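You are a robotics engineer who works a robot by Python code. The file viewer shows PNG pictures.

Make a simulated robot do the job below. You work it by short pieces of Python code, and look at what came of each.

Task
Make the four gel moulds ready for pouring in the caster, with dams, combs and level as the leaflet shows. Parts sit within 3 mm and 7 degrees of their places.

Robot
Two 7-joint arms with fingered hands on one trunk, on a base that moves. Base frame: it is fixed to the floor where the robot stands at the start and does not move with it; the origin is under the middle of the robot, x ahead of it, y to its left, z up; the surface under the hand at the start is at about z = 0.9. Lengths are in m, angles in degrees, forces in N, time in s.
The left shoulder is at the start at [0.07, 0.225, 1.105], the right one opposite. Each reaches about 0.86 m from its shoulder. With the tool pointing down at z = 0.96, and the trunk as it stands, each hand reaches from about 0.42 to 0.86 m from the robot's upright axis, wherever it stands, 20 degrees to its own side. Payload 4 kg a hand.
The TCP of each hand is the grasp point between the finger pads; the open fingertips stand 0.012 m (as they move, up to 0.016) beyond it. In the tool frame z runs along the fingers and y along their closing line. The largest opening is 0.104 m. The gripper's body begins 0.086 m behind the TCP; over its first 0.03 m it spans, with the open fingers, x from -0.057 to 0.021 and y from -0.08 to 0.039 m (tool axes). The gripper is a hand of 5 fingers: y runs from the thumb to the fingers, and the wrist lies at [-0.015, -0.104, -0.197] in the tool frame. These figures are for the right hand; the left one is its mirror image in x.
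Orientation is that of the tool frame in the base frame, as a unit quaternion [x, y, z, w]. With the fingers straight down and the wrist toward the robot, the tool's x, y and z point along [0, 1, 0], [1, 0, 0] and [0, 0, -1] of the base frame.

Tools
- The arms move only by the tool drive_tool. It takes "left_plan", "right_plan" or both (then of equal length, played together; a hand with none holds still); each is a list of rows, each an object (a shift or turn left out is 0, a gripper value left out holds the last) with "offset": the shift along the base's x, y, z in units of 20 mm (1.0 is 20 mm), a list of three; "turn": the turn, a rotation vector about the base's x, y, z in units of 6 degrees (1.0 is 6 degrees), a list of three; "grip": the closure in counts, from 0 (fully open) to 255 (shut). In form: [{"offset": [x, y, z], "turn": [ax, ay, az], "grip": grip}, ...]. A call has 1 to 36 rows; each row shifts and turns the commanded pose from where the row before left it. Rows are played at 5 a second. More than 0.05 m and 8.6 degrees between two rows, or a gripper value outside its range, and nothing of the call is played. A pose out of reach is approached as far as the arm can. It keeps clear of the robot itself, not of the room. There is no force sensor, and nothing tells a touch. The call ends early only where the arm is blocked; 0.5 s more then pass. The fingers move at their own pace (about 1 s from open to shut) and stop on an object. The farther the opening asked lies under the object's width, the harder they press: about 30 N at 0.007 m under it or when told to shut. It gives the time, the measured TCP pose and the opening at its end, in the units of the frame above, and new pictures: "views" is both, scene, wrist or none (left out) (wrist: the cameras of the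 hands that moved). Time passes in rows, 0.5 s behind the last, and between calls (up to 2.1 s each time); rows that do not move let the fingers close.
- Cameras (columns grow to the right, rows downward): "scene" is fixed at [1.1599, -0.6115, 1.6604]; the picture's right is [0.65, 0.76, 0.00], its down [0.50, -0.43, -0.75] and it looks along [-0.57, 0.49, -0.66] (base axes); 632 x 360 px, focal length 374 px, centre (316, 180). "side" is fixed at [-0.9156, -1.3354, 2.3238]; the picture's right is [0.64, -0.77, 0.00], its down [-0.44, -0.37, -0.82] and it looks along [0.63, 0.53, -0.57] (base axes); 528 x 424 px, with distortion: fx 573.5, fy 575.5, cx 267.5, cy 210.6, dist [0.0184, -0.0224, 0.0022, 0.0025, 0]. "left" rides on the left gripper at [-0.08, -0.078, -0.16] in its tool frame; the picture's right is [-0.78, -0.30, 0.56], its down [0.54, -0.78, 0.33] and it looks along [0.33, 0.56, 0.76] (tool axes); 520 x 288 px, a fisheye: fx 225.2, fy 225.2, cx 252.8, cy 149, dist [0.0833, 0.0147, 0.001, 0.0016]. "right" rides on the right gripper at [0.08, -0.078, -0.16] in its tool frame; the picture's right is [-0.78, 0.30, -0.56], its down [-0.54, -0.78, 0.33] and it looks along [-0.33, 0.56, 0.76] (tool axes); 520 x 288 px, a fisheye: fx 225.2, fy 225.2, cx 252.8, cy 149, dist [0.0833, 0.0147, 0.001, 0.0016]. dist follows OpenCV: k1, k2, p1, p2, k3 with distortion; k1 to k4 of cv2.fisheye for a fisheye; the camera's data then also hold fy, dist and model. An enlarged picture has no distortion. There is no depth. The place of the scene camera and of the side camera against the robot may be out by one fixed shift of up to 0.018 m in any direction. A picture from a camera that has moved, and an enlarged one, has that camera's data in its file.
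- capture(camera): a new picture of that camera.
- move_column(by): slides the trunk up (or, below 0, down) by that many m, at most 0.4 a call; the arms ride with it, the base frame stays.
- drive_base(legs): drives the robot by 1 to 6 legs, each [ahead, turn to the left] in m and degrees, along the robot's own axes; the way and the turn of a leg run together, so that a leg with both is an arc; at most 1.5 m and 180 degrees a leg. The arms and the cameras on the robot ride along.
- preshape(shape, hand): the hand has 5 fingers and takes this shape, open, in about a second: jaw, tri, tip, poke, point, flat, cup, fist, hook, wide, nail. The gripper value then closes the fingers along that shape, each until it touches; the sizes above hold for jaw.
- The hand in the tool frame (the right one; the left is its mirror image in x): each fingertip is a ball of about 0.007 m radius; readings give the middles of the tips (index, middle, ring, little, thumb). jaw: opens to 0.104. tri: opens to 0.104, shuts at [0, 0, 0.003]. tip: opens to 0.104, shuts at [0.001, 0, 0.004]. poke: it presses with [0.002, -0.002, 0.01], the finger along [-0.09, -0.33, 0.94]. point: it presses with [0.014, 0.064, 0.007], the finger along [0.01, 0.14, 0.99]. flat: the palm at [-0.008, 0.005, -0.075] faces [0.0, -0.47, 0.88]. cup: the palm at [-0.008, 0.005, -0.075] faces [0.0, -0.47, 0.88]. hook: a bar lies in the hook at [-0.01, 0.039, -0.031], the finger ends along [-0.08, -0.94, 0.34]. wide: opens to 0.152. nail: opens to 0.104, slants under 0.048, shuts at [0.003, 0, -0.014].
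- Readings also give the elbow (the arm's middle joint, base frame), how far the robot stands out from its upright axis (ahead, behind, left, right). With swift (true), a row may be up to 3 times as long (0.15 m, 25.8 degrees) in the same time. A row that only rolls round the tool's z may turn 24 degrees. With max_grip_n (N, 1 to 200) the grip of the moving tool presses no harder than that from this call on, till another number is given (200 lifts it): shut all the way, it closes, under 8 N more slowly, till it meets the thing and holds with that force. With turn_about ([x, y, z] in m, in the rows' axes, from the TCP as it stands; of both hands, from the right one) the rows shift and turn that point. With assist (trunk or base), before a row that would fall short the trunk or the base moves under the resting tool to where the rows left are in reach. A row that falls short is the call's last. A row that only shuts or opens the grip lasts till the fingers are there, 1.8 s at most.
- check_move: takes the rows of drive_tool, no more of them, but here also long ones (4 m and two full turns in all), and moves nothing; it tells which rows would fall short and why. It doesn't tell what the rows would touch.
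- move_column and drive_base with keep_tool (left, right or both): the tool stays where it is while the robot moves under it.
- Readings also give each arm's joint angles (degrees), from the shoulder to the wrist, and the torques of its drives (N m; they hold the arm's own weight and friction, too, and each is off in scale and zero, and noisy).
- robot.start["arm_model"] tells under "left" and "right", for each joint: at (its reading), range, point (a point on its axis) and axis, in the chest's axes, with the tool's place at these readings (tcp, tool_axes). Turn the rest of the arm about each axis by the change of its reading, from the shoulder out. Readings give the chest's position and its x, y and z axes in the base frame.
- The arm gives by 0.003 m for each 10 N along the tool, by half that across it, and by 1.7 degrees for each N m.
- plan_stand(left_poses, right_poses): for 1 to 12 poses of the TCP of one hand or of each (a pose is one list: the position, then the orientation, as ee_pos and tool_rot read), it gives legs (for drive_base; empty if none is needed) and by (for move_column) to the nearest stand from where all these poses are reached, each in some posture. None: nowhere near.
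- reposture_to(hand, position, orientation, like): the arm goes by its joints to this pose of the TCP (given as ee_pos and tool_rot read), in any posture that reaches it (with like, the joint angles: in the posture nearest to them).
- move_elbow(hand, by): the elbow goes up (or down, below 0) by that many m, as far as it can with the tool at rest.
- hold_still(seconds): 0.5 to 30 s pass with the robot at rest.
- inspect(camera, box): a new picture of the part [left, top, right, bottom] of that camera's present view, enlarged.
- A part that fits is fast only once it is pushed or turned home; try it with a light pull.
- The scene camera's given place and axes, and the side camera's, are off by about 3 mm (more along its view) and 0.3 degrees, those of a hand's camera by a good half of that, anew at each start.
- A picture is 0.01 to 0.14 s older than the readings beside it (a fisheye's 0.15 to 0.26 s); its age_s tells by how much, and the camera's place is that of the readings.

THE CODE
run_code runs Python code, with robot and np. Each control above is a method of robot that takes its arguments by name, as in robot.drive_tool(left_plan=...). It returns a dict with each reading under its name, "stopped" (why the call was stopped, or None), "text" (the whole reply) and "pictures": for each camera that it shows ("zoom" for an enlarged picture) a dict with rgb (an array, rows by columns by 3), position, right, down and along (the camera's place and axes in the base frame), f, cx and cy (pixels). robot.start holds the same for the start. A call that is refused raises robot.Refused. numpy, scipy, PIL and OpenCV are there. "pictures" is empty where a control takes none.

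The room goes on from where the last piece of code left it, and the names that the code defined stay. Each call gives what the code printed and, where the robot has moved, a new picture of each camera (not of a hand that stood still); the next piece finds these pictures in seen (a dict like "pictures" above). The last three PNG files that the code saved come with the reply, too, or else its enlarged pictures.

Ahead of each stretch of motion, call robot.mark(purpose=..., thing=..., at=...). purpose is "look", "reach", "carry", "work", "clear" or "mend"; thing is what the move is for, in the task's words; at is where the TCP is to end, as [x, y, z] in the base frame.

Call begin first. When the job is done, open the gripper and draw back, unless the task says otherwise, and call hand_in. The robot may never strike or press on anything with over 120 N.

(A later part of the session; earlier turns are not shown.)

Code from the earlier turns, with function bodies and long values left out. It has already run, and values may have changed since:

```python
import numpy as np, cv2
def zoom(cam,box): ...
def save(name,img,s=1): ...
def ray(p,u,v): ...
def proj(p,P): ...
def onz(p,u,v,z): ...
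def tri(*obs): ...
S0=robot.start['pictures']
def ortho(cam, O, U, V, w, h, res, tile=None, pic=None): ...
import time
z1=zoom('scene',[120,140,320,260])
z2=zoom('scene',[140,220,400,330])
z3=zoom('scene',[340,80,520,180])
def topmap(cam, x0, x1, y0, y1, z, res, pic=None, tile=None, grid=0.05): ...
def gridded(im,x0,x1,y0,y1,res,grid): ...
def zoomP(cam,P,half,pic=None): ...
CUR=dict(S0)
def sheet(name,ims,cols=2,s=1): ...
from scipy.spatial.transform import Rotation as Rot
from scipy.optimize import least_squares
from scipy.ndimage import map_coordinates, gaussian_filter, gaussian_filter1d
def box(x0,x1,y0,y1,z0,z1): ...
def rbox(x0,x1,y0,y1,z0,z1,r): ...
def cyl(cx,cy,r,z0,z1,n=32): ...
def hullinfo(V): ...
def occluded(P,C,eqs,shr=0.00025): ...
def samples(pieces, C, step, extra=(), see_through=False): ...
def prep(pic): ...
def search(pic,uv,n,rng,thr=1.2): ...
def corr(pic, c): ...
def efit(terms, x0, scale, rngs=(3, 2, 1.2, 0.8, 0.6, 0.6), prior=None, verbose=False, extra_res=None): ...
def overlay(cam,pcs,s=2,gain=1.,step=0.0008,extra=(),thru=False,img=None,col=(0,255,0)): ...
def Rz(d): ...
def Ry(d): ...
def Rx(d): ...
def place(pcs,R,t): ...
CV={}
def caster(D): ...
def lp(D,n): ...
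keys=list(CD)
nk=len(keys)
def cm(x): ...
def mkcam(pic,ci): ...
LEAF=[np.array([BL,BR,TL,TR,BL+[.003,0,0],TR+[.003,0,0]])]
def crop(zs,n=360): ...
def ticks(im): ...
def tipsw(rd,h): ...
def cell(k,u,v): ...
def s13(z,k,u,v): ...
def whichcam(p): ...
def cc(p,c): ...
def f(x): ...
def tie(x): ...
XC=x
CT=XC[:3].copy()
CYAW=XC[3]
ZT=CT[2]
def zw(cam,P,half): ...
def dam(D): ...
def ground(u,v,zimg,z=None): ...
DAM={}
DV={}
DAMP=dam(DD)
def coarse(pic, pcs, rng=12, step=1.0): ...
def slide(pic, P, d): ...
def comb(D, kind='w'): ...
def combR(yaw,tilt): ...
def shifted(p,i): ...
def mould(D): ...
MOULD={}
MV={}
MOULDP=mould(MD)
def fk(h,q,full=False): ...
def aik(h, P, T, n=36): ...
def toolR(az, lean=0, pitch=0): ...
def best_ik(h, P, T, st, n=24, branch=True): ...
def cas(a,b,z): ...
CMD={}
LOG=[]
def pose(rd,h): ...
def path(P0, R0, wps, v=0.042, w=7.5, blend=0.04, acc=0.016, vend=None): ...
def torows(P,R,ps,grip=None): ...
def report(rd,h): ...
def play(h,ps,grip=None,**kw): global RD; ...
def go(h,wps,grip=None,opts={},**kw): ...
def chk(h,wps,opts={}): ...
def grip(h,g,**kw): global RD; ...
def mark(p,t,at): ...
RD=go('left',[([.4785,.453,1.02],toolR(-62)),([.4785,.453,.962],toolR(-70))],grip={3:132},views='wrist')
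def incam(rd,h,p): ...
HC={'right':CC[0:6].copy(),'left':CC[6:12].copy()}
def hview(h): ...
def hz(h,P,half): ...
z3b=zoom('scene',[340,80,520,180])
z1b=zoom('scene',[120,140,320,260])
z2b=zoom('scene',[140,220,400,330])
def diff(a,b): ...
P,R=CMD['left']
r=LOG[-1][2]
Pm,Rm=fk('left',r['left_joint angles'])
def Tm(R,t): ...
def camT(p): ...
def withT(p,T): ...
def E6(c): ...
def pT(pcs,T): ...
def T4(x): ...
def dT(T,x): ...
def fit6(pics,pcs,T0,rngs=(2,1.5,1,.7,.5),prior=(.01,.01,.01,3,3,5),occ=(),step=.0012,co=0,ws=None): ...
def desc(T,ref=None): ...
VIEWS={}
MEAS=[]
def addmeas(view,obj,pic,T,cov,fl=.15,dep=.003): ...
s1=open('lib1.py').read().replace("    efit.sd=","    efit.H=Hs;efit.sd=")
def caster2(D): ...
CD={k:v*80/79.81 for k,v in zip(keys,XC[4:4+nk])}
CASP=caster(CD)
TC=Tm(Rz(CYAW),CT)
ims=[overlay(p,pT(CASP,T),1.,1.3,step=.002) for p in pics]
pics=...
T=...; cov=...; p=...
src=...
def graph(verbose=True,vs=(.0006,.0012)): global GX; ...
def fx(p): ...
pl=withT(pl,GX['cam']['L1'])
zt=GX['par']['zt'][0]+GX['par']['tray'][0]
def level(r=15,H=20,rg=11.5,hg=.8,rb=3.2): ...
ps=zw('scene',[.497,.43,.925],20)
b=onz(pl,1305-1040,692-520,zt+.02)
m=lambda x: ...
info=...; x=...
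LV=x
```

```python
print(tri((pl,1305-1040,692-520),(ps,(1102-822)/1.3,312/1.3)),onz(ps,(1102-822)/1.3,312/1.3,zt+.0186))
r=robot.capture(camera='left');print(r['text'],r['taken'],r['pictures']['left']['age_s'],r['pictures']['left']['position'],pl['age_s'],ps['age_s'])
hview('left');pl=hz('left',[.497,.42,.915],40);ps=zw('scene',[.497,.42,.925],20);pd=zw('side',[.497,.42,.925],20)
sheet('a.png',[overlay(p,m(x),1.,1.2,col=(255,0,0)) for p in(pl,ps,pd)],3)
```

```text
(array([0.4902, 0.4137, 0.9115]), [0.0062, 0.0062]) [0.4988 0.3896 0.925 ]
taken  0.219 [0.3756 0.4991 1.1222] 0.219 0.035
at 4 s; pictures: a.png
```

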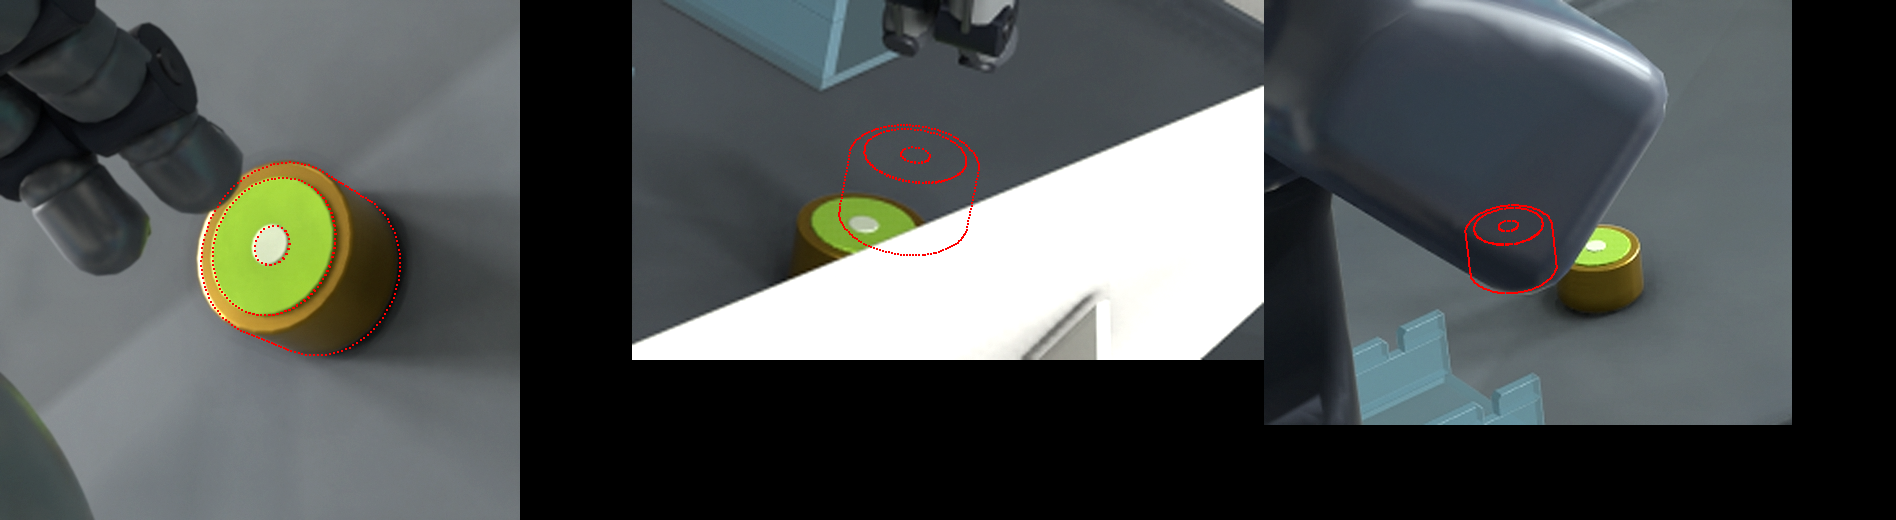

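```python
print(onz(corr(RD['pictures']['left'],HC['left']),273,189,zt+.0186))
r=robot.hold_still(seconds=1.0);print(r['time_s'],r['left_ee_pos'])
hview('left');pl=hz('left',[.5,.38,.915],60);ps=zw('scene',[.5,.38,.925],40);pd=zw('side',[.5,.38,.925],30)
sheet('a.png',[overlay(p,m(x),1.,1.2,col=(255,0,0)) for p in(pl,ps,pd)],3)
```

```text
[0.4819 0.4431 0.925 ]
5.1 [0.4776, 0.4543, 0.962]
at 5 s; pictures: scene, side, a.png
```

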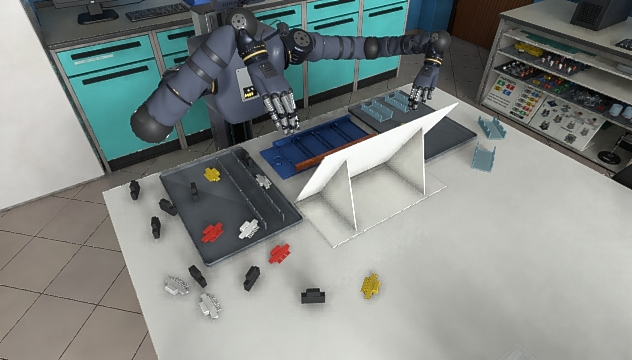

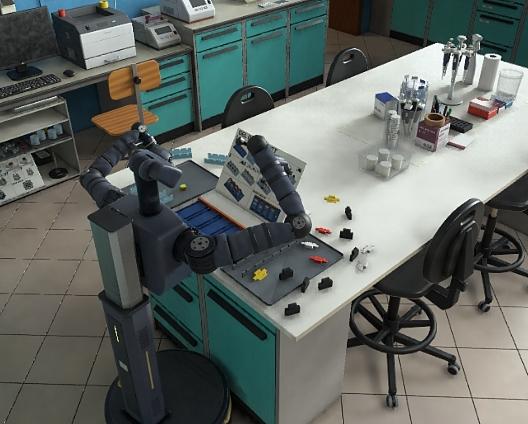

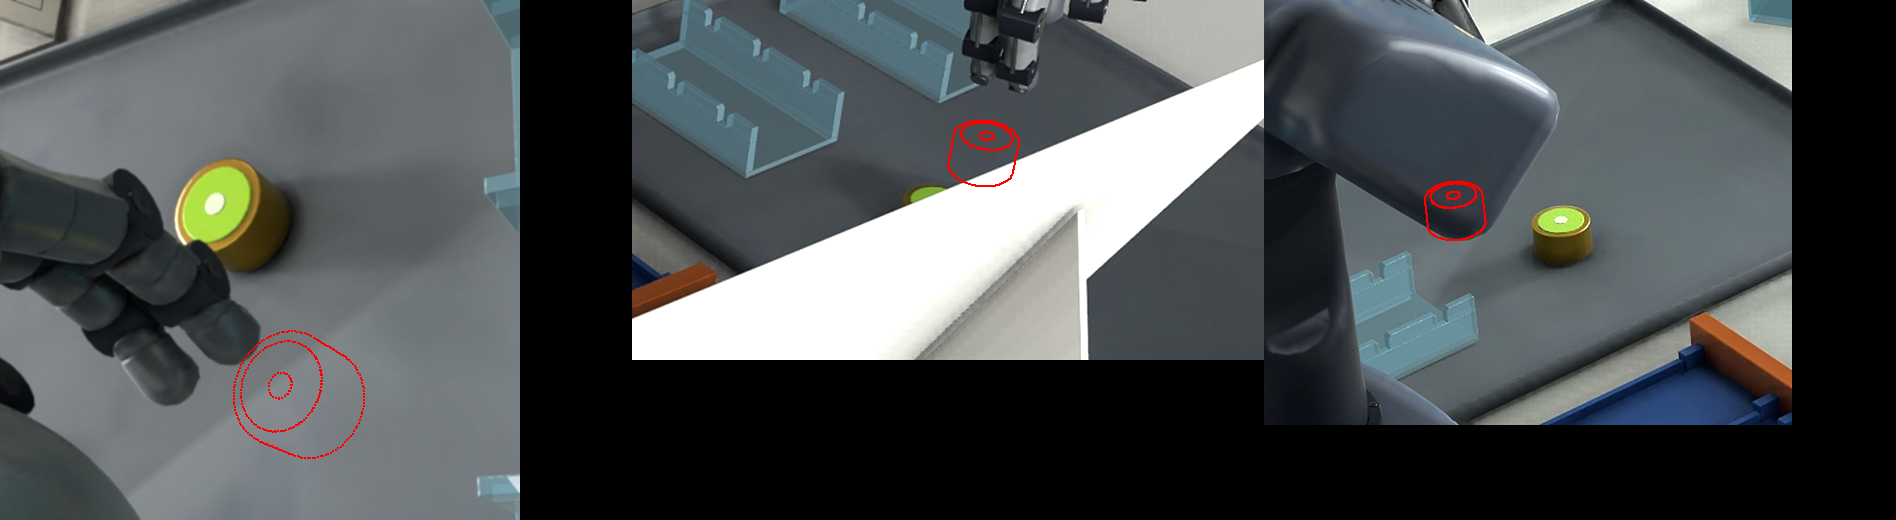

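```python
VIEWS['L1']=('left',camT(CUR['left']));print(CUR['left']['position'])
def sync():
    global TC,CT,CYAW,ZT,ZTR
    TC=GX['obj']['cas'];CT=TC[:3,3].copy();CYAW=np.degrees(np.arctan2(TC[1,0],TC[0,0]));ZT=CT[2];ZTR=ZT+GX['par']['tray'][0]
sync()
old={m[1]:m[2] for m in MEAS if m[0]=='L1'}
pics=[hz('left',cas(a,b,.015),26) for a,b in((.05,.14),(-.04,.14),(0,.08))]
T,info,cov=fit6(pics,CASP,TC,rngs=(1.5,1,.7,.5),step=.002,co=3);addmeas('L1','cas',pics[0],T,cov)
for k in('M1','M2'):
    T0=GX['obj'][k];pics=[hz('left',(T0@[a,0,.012,1])[:3],48) for a in(.03,-.03)]
    T,info,cov=fit6(pics,MOULDP,T0,co=3);addmeas('L1',k,pics[0],T,cov)
for m_ in MEAS:
    if m_[0]=='L1':print(m_[1],desc(m_[2],old[m_[1]]))
graph();sync()
pl=withT(pl,GX['cam']['L1']);pd=fx(pd);b,e=tri((pl,215,203),(pd,1561-1264,220));print(b,e)
LEVP=level(*LV[3:]);m=lambda x:place(LEVP,np.eye(3),x[:3])
x,info=efit([dict(pic=pl,model=m)],[b[0],b[1],ZTR],[.001]*3,rngs=(3,2,1.5,1,.7,.5),prior=[.01,.01,.0002]);print(x,info);LVP=x
sheet('a.png',[overlay(p,m(x),1.,1.2,col=(255,0,0)) for p in(pl,pd)],2)
```

```text
[0.3756 0.499  1.1224]
cas ([-0.78, 0.01, -0.07], [-0.09, 0.05, -0.11])
M1 ([-0.3, 0.02, -0.38], [-0.04, -0.03, -0.11])
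M2 ([-0.11, 0.07, -0.43], [-0.03, 0.01, -0.07])
left [ 0.6 -0.4  2.   1.1 -1.7  1.1] [1.  0.9 1.1 1.3 1.4 1.4]
right [ 2.9  1.7 -1.2  1.4  3.5 -1.9] [1.1 1.1 1.2 1.9 2.  1.8]
scene [ 0.9  0.1 -3.7  2.5 -2.2 -3. ] 
side [-1.1  2.2 -0.9  2.3  0.7  3.6] 
shift [-4.3 -0.9 -7.5] 
zt [901.7] [1.2]
tray [4.6] 
R0 [ 0.4  0.2 -0.2  0.2  0.6 -0.3] 
L0 [-0.1 -0.1  0.6  0.4 -1.  -0.1] 
L1 [ 0.2  0.1 -0.3 -0.3  0.7  0.3] 
[('side', 'cas', 13)]
caster ([389.79, 88.04, 901.71], [0.0, 0.0, -7.23]) [0.81 0.82 1.43]
[0.5075 0.363  0.9242] [0.0002, 0.0002]
[0.5068 0.3639 0.9063] [(192, 227, 0.11)]
at 5 s; pictures: a.png
```

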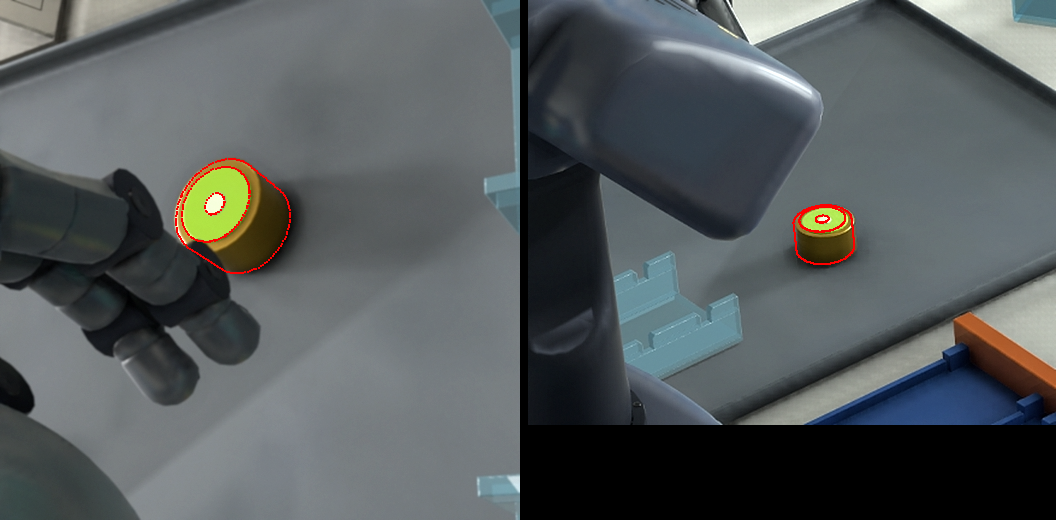

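```python
G=np.array([.5071,.3636,.9236]);mark('reach','level',G)
RD=go('left',[(G+[0,0,.04],toolR(-70)),(G,toolR(-70),.012)],opts=dict(blend=.015))
hview('left');pl=hz('left',G,45)
def drawtips(im,p,rd,h,s=1,T=None):
    Q=tipsw(rd,h) if T is None else pT([np.array(rd[h+'_fingertips'])],T)[0]
    for P in Q[[0,1,4]]:
        u,v=proj(p,P)*s;cv2.circle(im,(int(u),int(v)),int(s*p['f']*.007/((P-p['position'])@p['along'])),(255,255,0),1)
    return im
def cmdT(h): return Tm(CMD[h][1],CMD[h][0])
x,info=efit([dict(pic=pl,model=m)],LVP,[.001]*3,rngs=(3,2,1.5,1,.7,.5),prior=[.01,.01,.002]);print(x,info,desc(camT(CUR['left']),cmdT('left')))
save('a.png',drawtips(overlay(pl,m(x),1.5,1.3,col=(255,0,0)),pl,RD,'left',1.5,cmdT('left')))
```

```text
left t 6.9 stop None P [0.5059 0.3648 0.9233] err [-1.2  1.2 -0.3] [ 0.    0.   -0.08] gap 0.0496 q [48.1, 64.2, -30.0, 90.1, 102.1, -87.9, -51.5] chest 1.1098
[0.5071 0.3632 0.9065] [(218, 223, 0.07)] ([-81.51, -79.26, -161.4], [23.57, -33.85, -159.09])
at 7 s; pictures: scene, left, side, a.png
```

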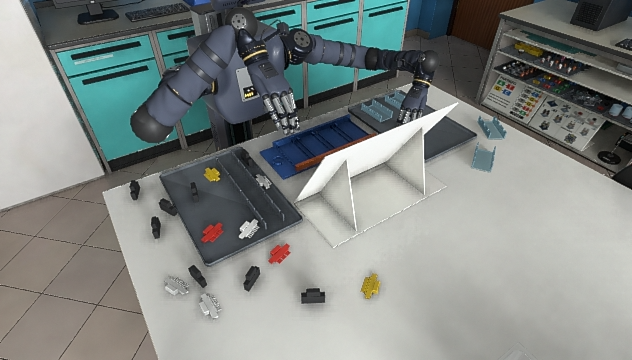

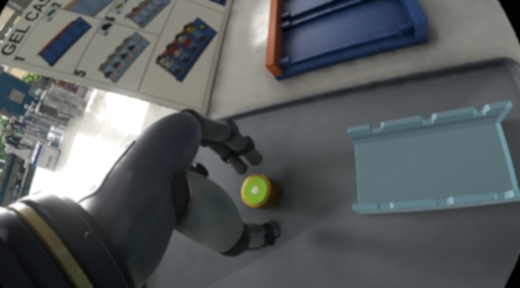

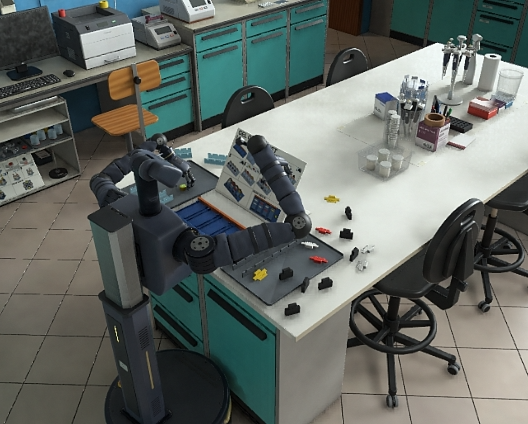

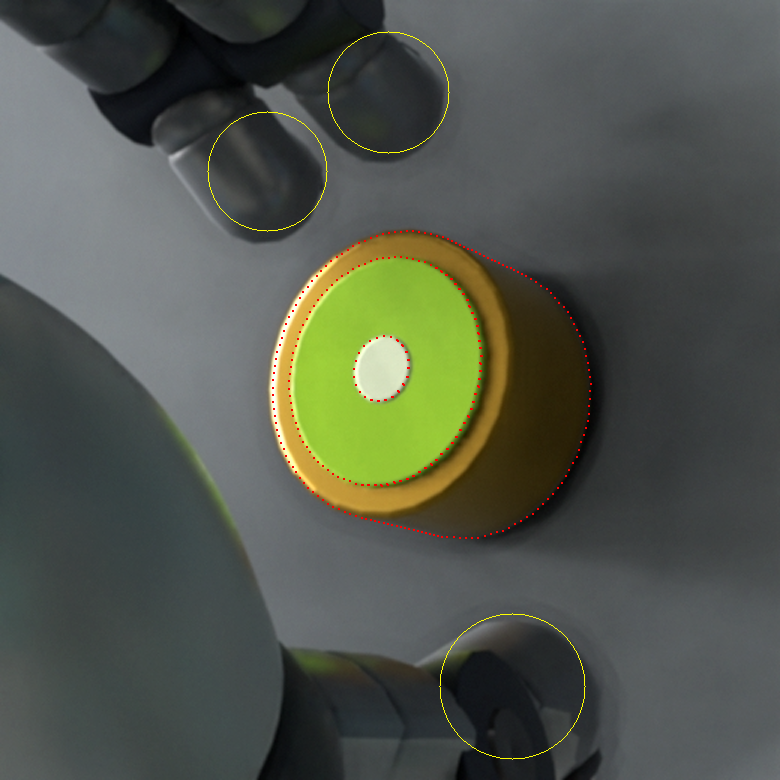

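```python
grip('left',255,max_grip_n=15)
RING=cas(0,CD['rb']/1000,.010);mark('carry','level',RING+[0,0,.0173])
hview('left');pl=hz('left',G,40);T,info,cov=fit6([pl],LEVP,Tm(np.eye(3),x),prior=(.01,.01,.01,3,3,.01));print(desc(T),info)
save('a.png',drawtips(overlay(pl,pT(LEVP,T),1.5,1.3,col=(255,0,0)),pl,RD,'left',1.5))
print(RING)
chk('left',[(G+[0,0,.07],toolR(-70)),(RING+[0,0,.085],toolR(-70)),(RING+[0,0,.03],toolR(-70))])
```

```text
left t 8.4 stop None P [0.5058 0.3648 0.9231] err [-1.3  1.2 -0.5] [ 0.11  0.02 -0.08] gap 0.0237 q [48.1, 64.3, -30.0, 90.2, 102.1, -87.9, -51.5] chest 1.1098
[[-8.5, 16.8, 3.8], [9.1, 17.0, 2.9], [25.0, -7.0, -56.9], [36.3, -7.8, -63.4], [-0.1, -20.2, 3.2]]
([505.19, 366.45, 906.3], [0.03, -0.06, -0.0]) [(198, 223, 0.06)]
[ 0.3669 -0.0925  0.9117]
16 rows: every row is in reach
left fingertips at the last pose, as now bent (base frame): [[0.363, -0.111, 0.938], [0.379, -0.105, 0.939], [0.386, -0.077, 0.999], [0.396, -0.072, 1.006], [0.358, -0.073, 0.939]]
at 8 s; pictures: scene, left, side, a.png
```

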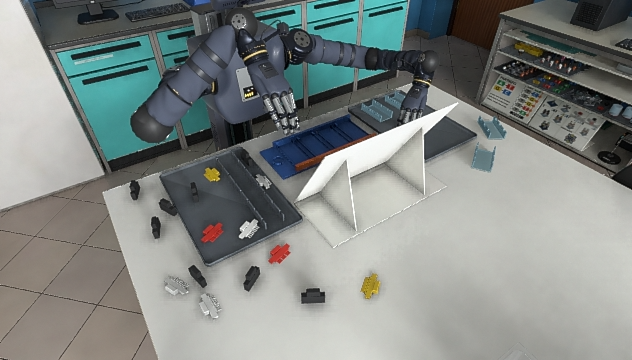

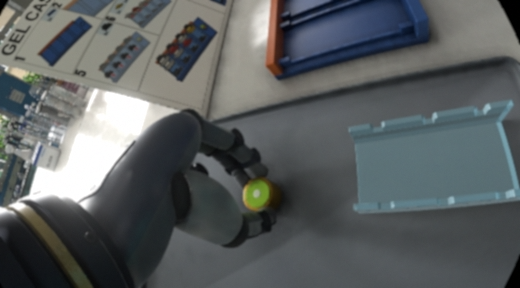

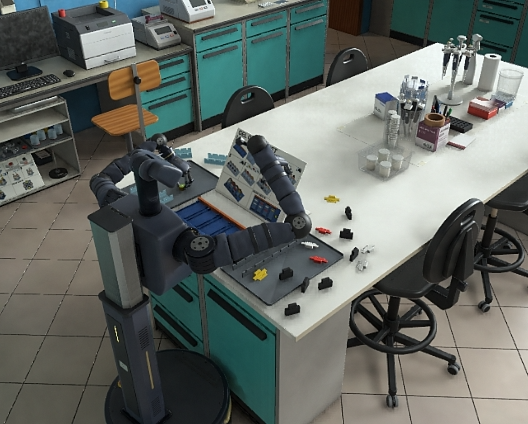

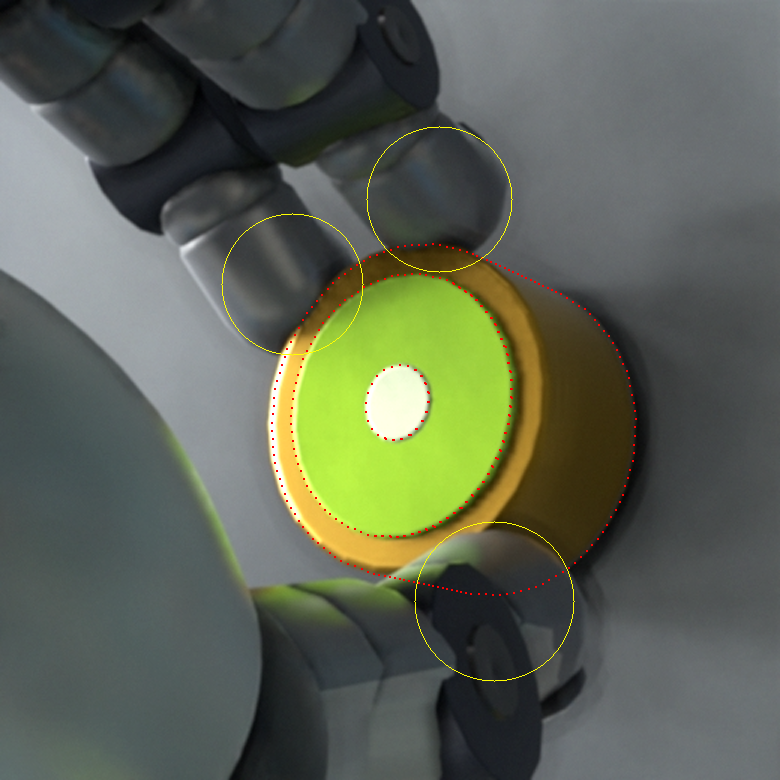

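```python
def go(h,wps,grip=None,opts={},settle=0,**kw):
    ps=path(*CMD[h],wps,**opts);ps+=[ps[-1]]*settle;return play(h,ps,grip,**kw)
off=CMD['left'][0]-T[:3,3];H=RING+off
RD=go('left',[(G+[0,0,.06],toolR(-70)),(H+[0,0,.06],toolR(-70)),(H+[0,0,.011],toolR(-70),.015)],settle=1,opts=dict(blend=.03))
hview('left');VIEWS['L2']=('left',camT(CUR['left']));print(desc(camT(CUR['left']),cmdT('left')))
pl=hz('left',RING+[0,0,.012],48);ps=zw('scene',RING+[0,0,.012],24)
TL_,info,cov=fit6([pl],LEVP,Tm(np.eye(3),RING+[0,0,.011]),prior=(.01,.01,.01,3,3,.01),co=4);print(desc(TL_),info)
pics=[hz('left',cas(a,b,.015),34) for a,b in((-.05,-.15),(-.04,-.2),(.05,-.2),(-.055,-.09))]
Tc_,info,cov=fit6(pics,CASP,TC,rngs=(2,1.5,1,.7,.5),step=.002,co=4,occ=pT(LEVP,TL_));print(desc(Tc_,TC),info,np.sqrt(np.diag(cov)))
sheet('a.png',[overlay(p,pT(CASP,Tc_)+pT(LEVP,TL_),1.,1.3,step=.0015) for p in pics+[pl]]+[overlay(ps,pT(CASP,TC)+pT(LEVP,TL_),1.,1.3,step=.0015)],3)
```

```text
left t 12.2 stop None P [ 0.3657 -0.0952  0.939 ] err [-3.1  0.1 -1. ] [ 0.11  0.02 -0.08] gap 0.0222 q [67.3, 13.0, -63.9, 120.7, 62.3, -85.4, 26.2] chest 1.1107
([-82.01, -79.37, -160.79], [23.5, -33.83, -159.08])
([366.21, -93.11, 924.02], [1.19, -0.29, -0.0]) [(193, 223, 0.1)]
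([-0.69, 1.26, -1.48], [0.21, -1.19, 0.07]) [(141, 155, 0.05), (80, 80, 0.09), (7, 62, 0.39), (85, 92, 0.03)] [0.4372 0.1432 0.9296 0.3046 0.4146 0.1205]
at 12 s; pictures: scene, left, side, a.png
```

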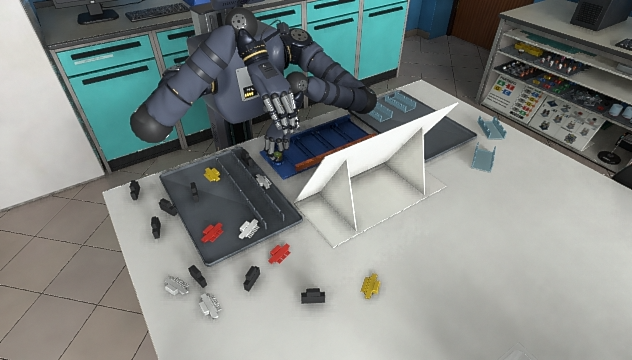

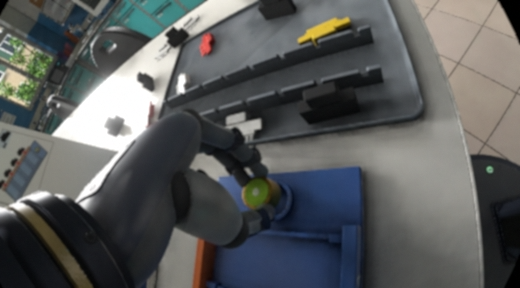

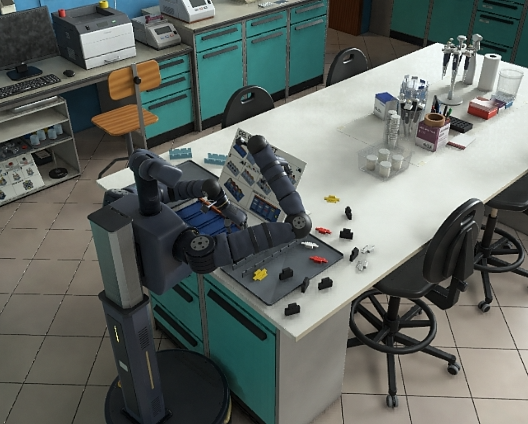

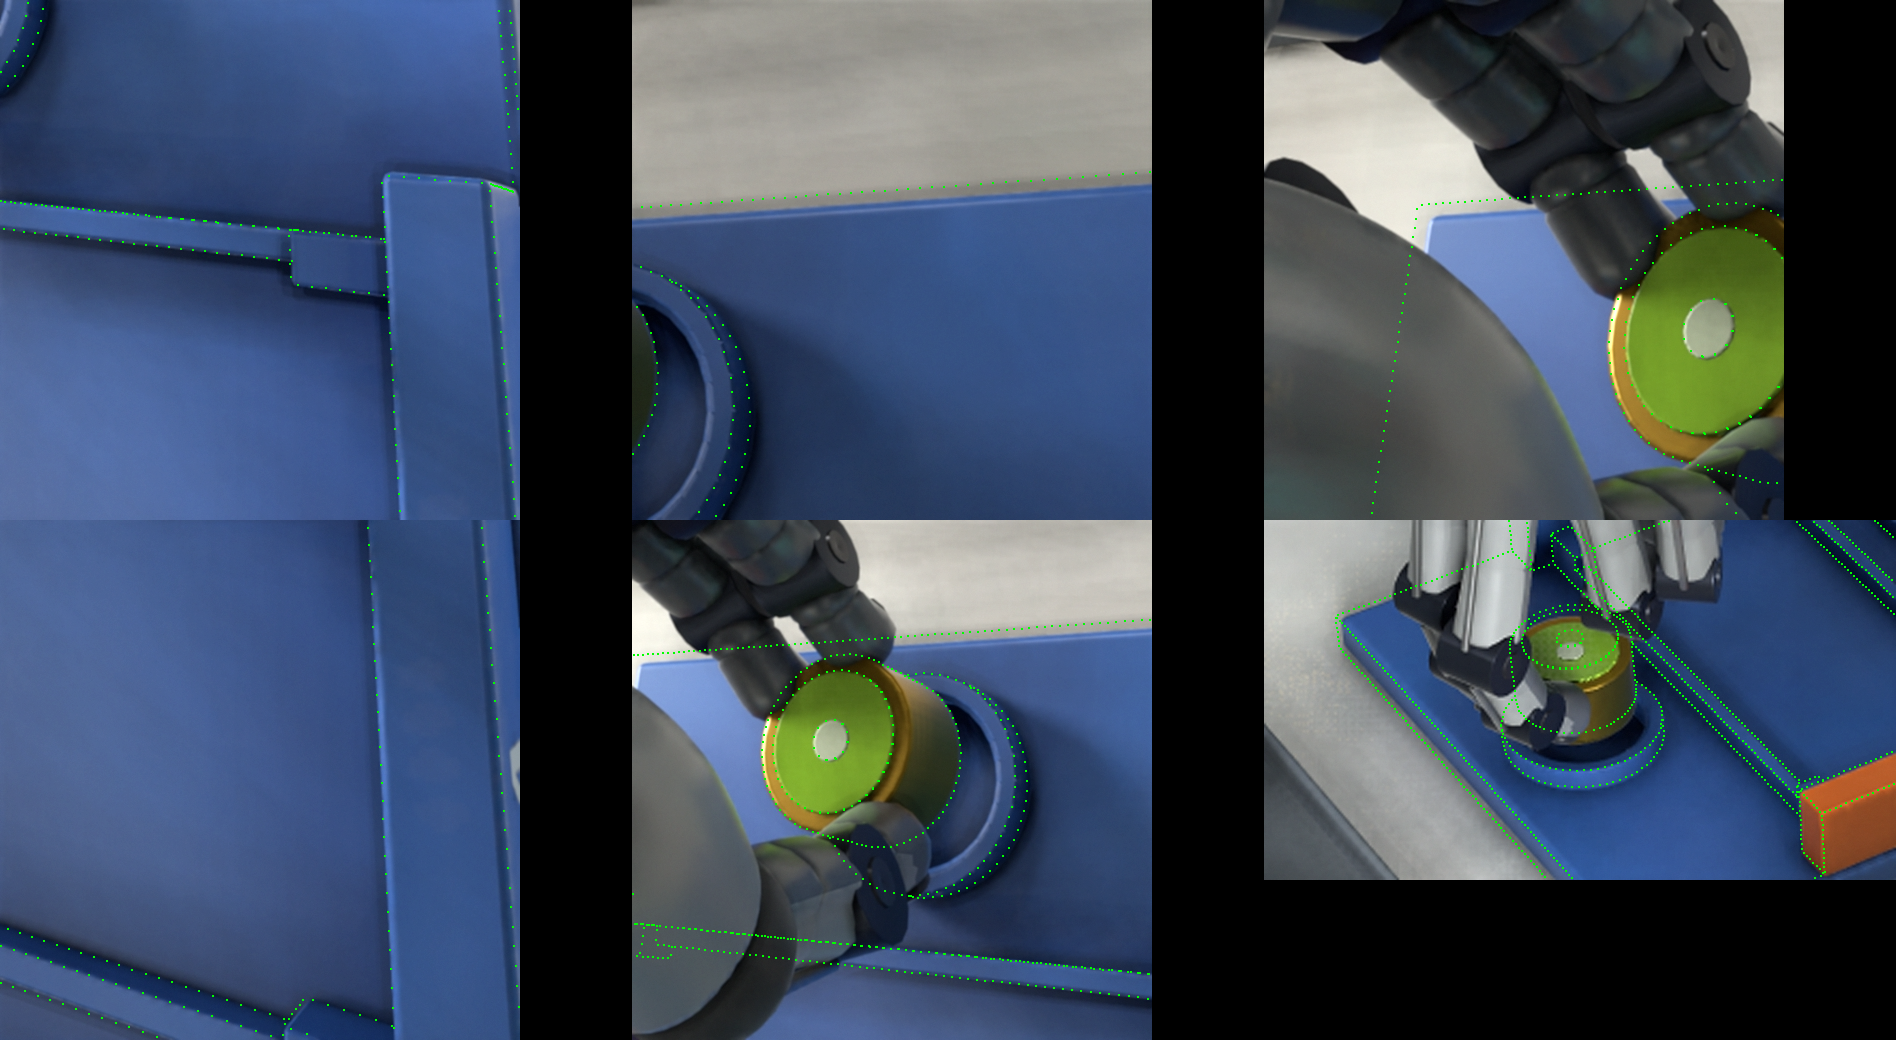

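```python
L2=pics+[pl,hz('left',cas(0.0,-.1,.015),60),hz('left',cas(0.04,-.13,.02),40)]
keys2=['W','Wi','L','Lr','hb','hw','ri','ro','hr','pi','pa','hp','rb','rr','rh','r0','r1']
D0=dict(W=79,Wi=68,L=160,Lr=209.3,hb=10,hw=30,ri=29.5,ro=33,hr=15.8,pi=27,pa=55.5,hp=19.8,rb=-182,rr=20,rh=15.4,r0=1.3,r1=1.0)
n2=len(keys2);mcas=lambda x:pT(caster2(dict(zip(keys2,x[:n2]),pitch=80)),TC)
def camd(p,Tv,i,cen):
    def g(x):
        R=Rot.from_rotvec(np.radians(x[i+3:i+6])).as_matrix();return withT(p,Tm(R@Tv[:3,:3],cen+R@(Tv[:3,3]-cen)+x[i:i+3]))
    return g
vw=[(CV['right'],GX['cam']['R0']),(CV['left'],GX['cam']['L0']),(CV['scene'],GX['cam']['scene']),(CV['side'],GX['cam']['side']),(L2,camT(pl))]
terms=[dict(pic=p,model=mcas,cam=camd(p,Tv,n2+6*i,CT),occ=LEAF+(pT(LEVP,TL_) if i==4 else []),step=.002 if i<4 else .001) for i,(ps_,Tv) in enumerate(vw) for p in ps_]
x,info=efit(terms,np.r_[[D0[k] for k in keys2],np.zeros(30)],[1]*n2+([.001]*3+[.3]*3)*5,rngs=(1.2,1,.7,.5,.4),prior=[1]*(n2-2)+[.4,.4]+([.003]*3+[.3]*3)*5)
print({k:float(v) for k,v in zip(keys2,np.round(x[:n2],2))},x[n2:].reshape(5,6),info)
CD=dict(zip(keys2,x[:n2]),pitch=80);CASP=caster2(CD)
sheet('a.png',[overlay(terms[i]['cam'](x),mcas(x),1.,1.3,step=.0015) for i in(-7,-6,-3,-2,-1,0)],3)
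```

```text
{'W': 78.63, 'Wi': 67.77, 'L': 159.53, 'Lr': 209.4, 'hb': 10.78, 'hw': 30.35, 'ri': 29.51, 'ro': 32.97, 'hr': 16.3, 'pi': 27.04, 'pa': 55.48, 'hp': 20.31, 'rb': -181.87, 'rr': 19.83, 'rh': 16.54, 'r0': 1.65, 'r1': 0.89} [[-0.0003  0.0001  0.0007  0.3625  0.1061  0.0135]
 [-0.0002 -0.      0.0003 -0.1172  0.0745 -0.0073]
 [-0.0014  0.0011 -0.0002  0.0175 -0.1265 -0.128 ]
 [ 0.0002 -0.0002  0.0009 -0.0827  0.069   0.0877]
 [-0.0015 -0.0009  0.0037  0.2861 -0.0735 -0.0031]] [(293, 371, 0.08), (365, 404, 0.1), (354, 398, 0.06), (378, 478, 0.08), (266, 277, 0.1), (271, 317, 0.05), (326, 369, 0.06), (272, 322, 0.06), (425, 452, 0.1), (237, 258, 0.09), (930, 1056, 0.06), (728, 857, 0.07), (1355, 1479, 0.04), (1123, 1235, 0.05), (921, 1073, 0.05), (1306, 1467, 0.04), (1122, 1219, 0.06), (1417, 1523, 0.06), (934, 1149, 0.06), (195, 296, 0.05), (103, 143, 0.05), (37, 121, 0.09), (128, 209, 0.09), (334, 606, 0.07), (721, 1152, 0.15), (183, 584, 0.2)]
at 12 s; pictures: a.png
```

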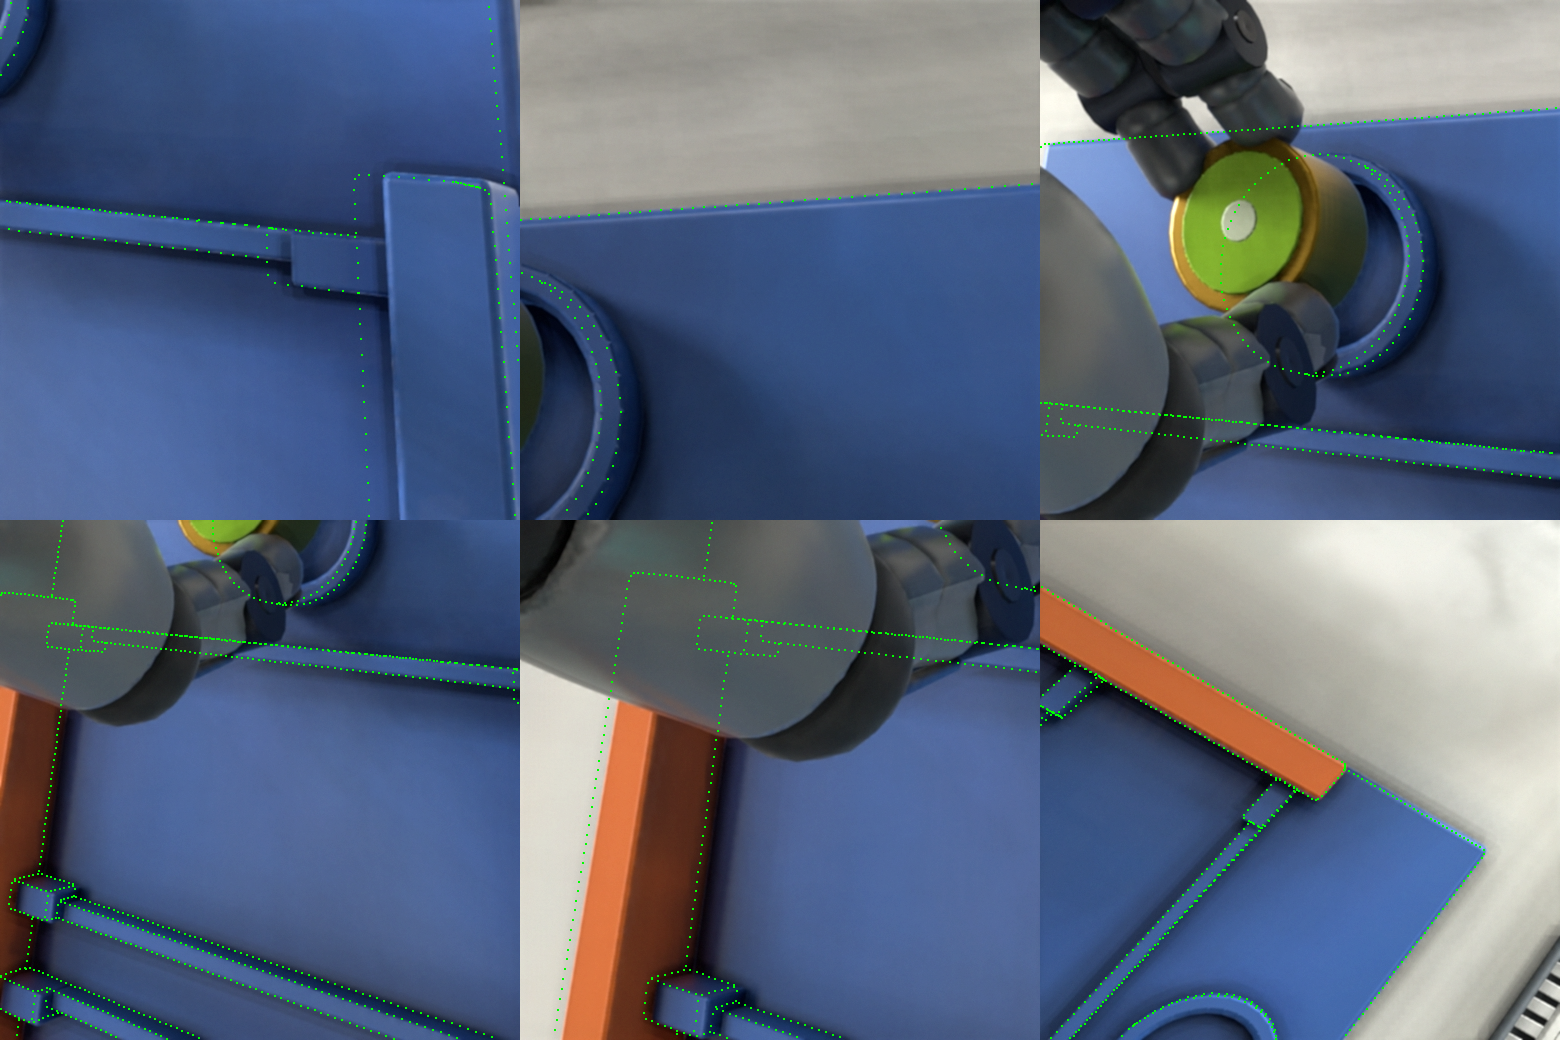

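```python
src=r'''
def coarse3(pics,pcs,rng=(4,4,4),step=.5,occ=(),sstep=.002):
    ax=[np.arange(-r,r+1e-6,step) for r in rng];Gd=np.stack(np.meshgrid(*ax,indexing='ij'),-1).reshape(-1,3)/1000;S=np.zeros(len(Gd))
    A=np.vstack(pcs);cache={}
    for pic in pics:
        key=tuple(np.round(pic['position'],4))
        if key not in cache: cache[key]=samples(pcs,pic['position'],sstep,occ)
        I,J,T=cache[key];g=prep(pic);H,W=g[0].shape;P=A[I]*(1-T)+A[J]*T;uv=proj(pic,P)
        ins=(uv[:,0]>3)&(uv[:,0]<W-3)&(uv[:,1]>3)&(uv[:,1]<H-3)
        if ins.sum()<5: continue
        I,J,P,uv=I[ins],J[ins],P[ins],uv[ins]
        dv=proj(pic,P+1e-3*(A[J]-A[I])/np.linalg.norm(A[J]-A[I],axis=1)[:,None])-uv;n=np.stack([-dv[:,1],dv[:,0]],1);n/=np.linalg.norm(n,axis=1)[:,None]+1e-9
        ppm=pic['f']/np.median((P-pic['position'])@pic['along'])/1000
        Jn=np.stack([((proj(pic,P+np.eye(3)[k]*.001)-uv)*n).sum(1)*1000 for k in range(3)],1)
        R=np.linalg.norm(rng)*ppm*1.3+3;s=np.arange(-R,R,.5);tt=np.stack([-n[:,1],n[:,0]],1);pr=0
        for k in(-2,2):
            q=uv[:,None,:]+s[None,:,None]*n[:,None,:]+k*tt[:,None,:]-.5
            pr=pr+np.stack([map_coordinates(c,[q[...,1],q[...,0]],order=1,mode='nearest') for c in g],-1)/2
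        d=np.linalg.norm(gaussian_filter1d(pr,2,axis=1,order=1),axis=2)*2/np.sqrt(3)
        d=np.minimum(np.maximum(d-gaussian_filter1d(d,3*ppm,axis=1),0),5)**.7;d=gaussian_filter1d(d,max(1,step*ppm*.7),axis=1)
        idx=np.clip(((Gd@Jn.T+R)*2+.5).astype(int),0,len(s)-1);S+=d[np.arange(len(P))[None,:],idx].sum(1)
    S*=1-.08*((Gd*1000/np.maximum(rng,1e-6))**2).sum(1)/3
    return Gd[S.argmax()]
def fit6(pics,pcs,T0,rngs=(1.5,1,.7,.5),prior=(.01,.01,.01,3,3,5),occ=(),step=.0012,co=0,ws=None):
    T0=T0.copy()
    if np.any(co): T0[:3,3]+=coarse3(pics,pT(pcs,T0),co if np.ndim(co) else (co,)*3,occ=occ,step=.5 if np.max(co)<=4 else .7)
    m=lambda x:pT(pcs,dT(T0,x))
    x,info=efit([dict(pic=p,model=m,occ=occ,step=step,w=1 if ws is None else ws[i]) for i,p in enumerate(pics)],np.zeros(6),[.001]*3+[1]*3,rngs=rngs,prior=list(prior))
    return dT(T0,x),info,np.linalg.inv(efit.H)
'''
open('lib6.py','w').write(src);exec(src)
D0=dict(W=78.8,Wi=67.9,L=159.7,Lr=209.4,hb=10,hw=29.8,ri=29.5,ro=33,hr=15.7,pi=27,pa=55.5,hp=19.7,rb=-182,rr=19.9,rh=15.8,r0=1.5,r1=.9)
CASP=caster2(dict(D0,pitch=80))
t0=time.time();Tc_,info,cov=fit6(L2,CASP,TC,step=.002,co=4,occ=pT(LEVP,TL_));print(desc(Tc_,TC),info,time.time()-t0)
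vw[4]=(L2,TC@np.linalg.inv(Tc_)@camT(pl))
terms=[dict(pic=p,model=mcas,cam=camd(p,Tv,n2+6*i,CT),occ=LEAF+(pT(LEVP,TL_) if i==4 else []),step=.002 if i<4 else .001) for i,(ps_,Tv) in enumerate(vw) for p in ps_]
x,info=efit(terms,np.r_[[D0[k] for k in keys2],np.zeros(30)],[1]*n2+([.001]*3+[.3]*3)*5,rngs=(1.,.7,.5,.4),prior=[.5]*4+[.05]+[.5]*(n2-7)+[.4,.4]+([.003]*3+[.3]*3)*5)
print({k:float(v) for k,v in zip(keys2,np.round(x[:n2],2))},x[n2:].reshape(5,6),info[-7:])
CD=dict(zip(keys2,x[:n2]),pitch=80);CASP=caster2(CD)
sheet('a.png',[overlay(terms[i]['cam'](x),mcas(x),1.,1.3,step=.0015) for i in(-7,-3,-2)],3)
```

```text
([-1.21, 1.05, -3.34], [-0.37, -0.21, -0.01]) [(118, 129, 0.05), (76, 79, 0.07), (21, 61, 0.04), (75, 75, 0.09), (185, 323, 0.09), (408, 577, 0.15), (112, 281, 0.13)] 3.8515329360961914
{'W': 78.76, 'Wi': 67.9, 'L': 159.46, 'Lr': 209.56, 'hb': 10.03, 'hw': 29.77, 'ri': 29.51, 'ro': 32.97, 'hr': 15.58, 'pi': 27.05, 'pa': 55.61, 'hp': 19.62, 'rb': -181.82, 'rr': 19.72, 'rh': 16.06, 'r0': 1.26, 'r1': 1.02} [[-0.0001  0.      0.      0.2243  0.1167  0.0149]
 [-0.0001 -0.     -0.0004 -0.1202  0.063  -0.0076]
 [-0.0013  0.0009 -0.0007 -0.0045 -0.0559 -0.0867]
 [-0.0011 -0.0016  0.0016 -0.1401  0.026   0.04  ]
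 [-0.     -0.0001 -0.0007 -0.3737  0.026   0.0042]] [(231, 249, 0.06), (143, 145, 0.04), (49, 117, 0.06), (156, 156, 0.09), (402, 617, 0.08), (797, 1135, 0.14), (258, 556, 0.07)]
at 12 s; pictures: a.png
```

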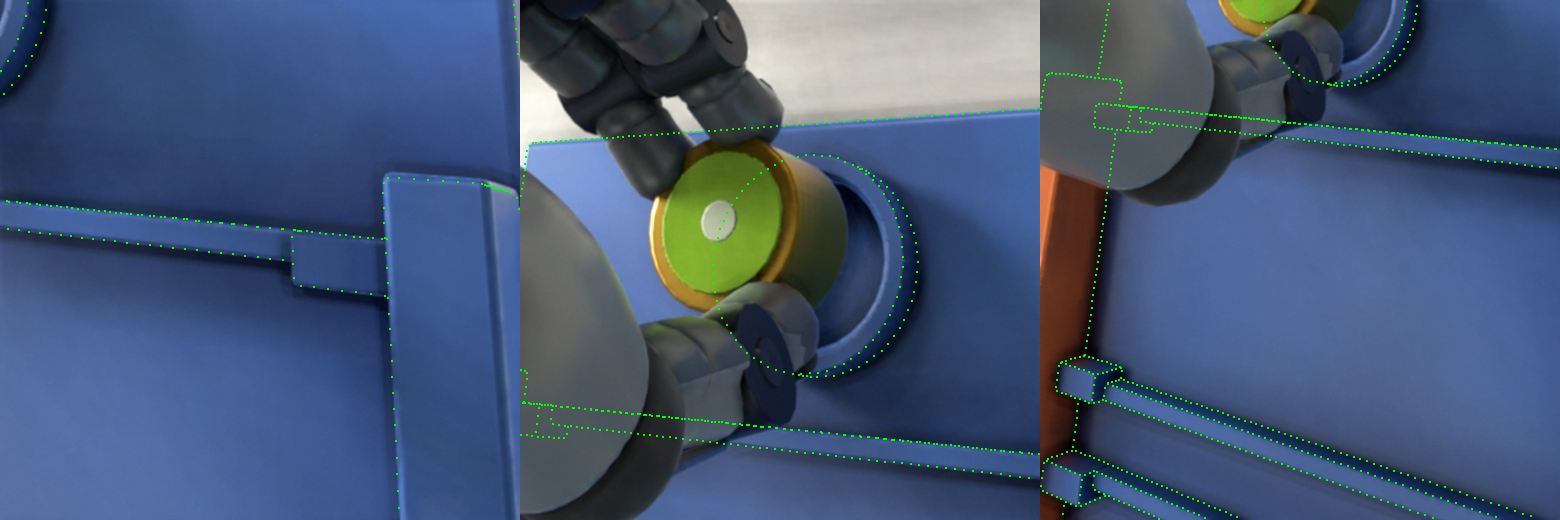

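```python
for v,c in(('R0','right'),('L0','left'),('scene','scene'),('side','side')):
    pics=[withT(p,GX['cam'][v]) for p in CV[c]];T,info,cov=fit6(pics,CASP,TC,rngs=(1,.7,.5),occ=LEAF,step=.002,co=2);addmeas(v,'cas',pics[0],T,cov,dep=.001)
T,info,cov=fit6(L2,CASP,Tc_,step=.0015,rngs=(1,.7,.5),occ=pT(LEVP,TL_));addmeas('L2','cas',pl,T,cov,dep=.002)
graph();sync()
src=r'''
def relfit(pcs,T0,hpics,cpics,fpics,others=(),prior=(.005,.005,.005,3,3,5),co=3,rngs=(1.2,.9,.7,.5,.4),fw=1.,occ=()):
    # pose of a part in the caster's world: hand camera free, tied by the caster
    stat=CASP+list(others);Tv=camT(hpics[0])
    Tc,info,cov=fit6(cpics,CASP,TC,step=.002,co=co,occ=pT(pcs,T0)+pT(others,TC),prior=(.005,.005,.005,.3,.3,.3),rngs=(1.2,.8,.5))
    relfit.cas=(Tc,cov);D=TC@np.linalg.inv(Tc);Tv=D@Tv
    hp=[withT(p,Tv) for p in hpics];T1=D@T0 if relfit.inhand else T0.copy()
    T1[:3,3]+=coarse3(hp+list(fpics),pT(pcs,T1),(co,)*3,sstep=.0012,occ=occ)
    W=pT(stat,TC);mp=lambda x:pT(pcs,dT(T1,x));ms=lambda x:W
    terms=[dict(pic=p,model=mp,cam=camd(p,Tv,6,T1[:3,3]),step=.0008,occ=W+list(occ)) for p in hpics]
    terms+=[dict(pic=p,model=ms,cam=camd(p,Tv,6,T1[:3,3]),step=.0015,occ=pT(pcs,T1)+list(occ)) for p in cpics]
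    n=12
    for p in fpics:
        terms+=[dict(pic=p,model=mp,cam=shifted(p,n),step=.001,occ=W+LEAF+list(occ),w=fw),dict(pic=p,model=ms,cam=shifted(p,n),step=.002,occ=pT(pcs,T1)+LEAF+list(occ))];n+=2
    x,info=efit(terms,np.zeros(n),([.001]*3+[1]*3)*2+[.001]*(n-12),rngs=rngs,prior=list(prior)+[.003]*3+[.2]*3+[.0003]*(n-12))
    T=dT(T1,x);relfit.x=x;relfit.terms=terms;relfit.cam=camT(terms[0]['cam'](x));relfit.sd=efit.sd[:6]*[1e3,1e3,1e3,1,1,1]
    relfit.pics=[t['cam'](x) for t in terms[:len(hpics)]]+[t['cam'](x) for t in terms[len(hpics)+len(cpics)::2]]
    relfit.all=pT(pcs,T)+W
    print('caster seen',desc(Tc,TC),'inliers',[(a,b) for a,b,c in info],'sd',np.round(relfit.sd,2),'shift',np.round(x[12:]*1000,2))
    return T
relfit.inhand=True
def show(name='a.png',s=1.,gain=1.3,cols=3):
    sheet(name,[overlay(p,relfit.all,s,gain,step=.0015,extra=LEAF,col=(255,60,60)) for p in relfit.pics],cols)
'''
open('lib7.py','w').write(src);exec(src)
L2=[corr(withT(p,VIEWS['L2'][1]),HC['left']) for p in L2]
RINGT=TC@Tm(np.eye(3),[0,CD['rb']/1000,.010])
ps=fx(ps)
T=relfit(LEVP,Tm(np.eye(3),RINGT[:3,3]+[0,0,.009]),[L2[4]],L2,[ps],prior=(.005,.005,.005,3,3,.01),co=4);print(desc(T,RINGT));show(s=1.4,cols=2)
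```

```text
left [-0.4 -0.4  1.8  1.4 -0.3  2. ] [0.9 0.8 1.  1.2 1.2 1.2]
right [ 3.2  1.8 -0.2 -0.2  0.2 -0.6] [1.  1.  1.1 1.8 1.9 1.7]
scene [-0.1  0.6 -4.5  2.4 -0.9 -2.1] 
side [-2.1  1.6  0.7  2.3  1.6  4.6] 
shift [-6.3 -0.1 -7.9] 
zt [901.8] [1.2]
tray [4.6] 
R0 [ 0.4  0.3 -0.  -0.   0.  -0.1] 
L0 [ 0.2  0.2  1.1  0.4 -0.6 -0.1] 
L1 [ 0.7  0.3 -0.2 -0.3  0.6  0.6] 
L2 [-1.  -0.5 -0.7  0.2 -0.1 -0.2] 
[]
caster ([389.48, 88.65, 901.77], [0.0, 0.0, -7.31]) [0.71 0.69 1.18]
caster seen ([-0.01, 0.69, -1.94], [0.07, -0.1, -0.02]) inliers [(296, 336), (153, 167), (91, 92), (32, 79), (103, 103), (253, 405), (517, 749), (164, 372), (173, 276), (355, 516)] sd [0.15 0.15 0.11 0.49 0.43 0.01] shift [-0.04 -0.48]
([2.54, -3.04, 11.84], [-0.11, 0.25, 7.33])
at 12 s; pictures: a.png
```

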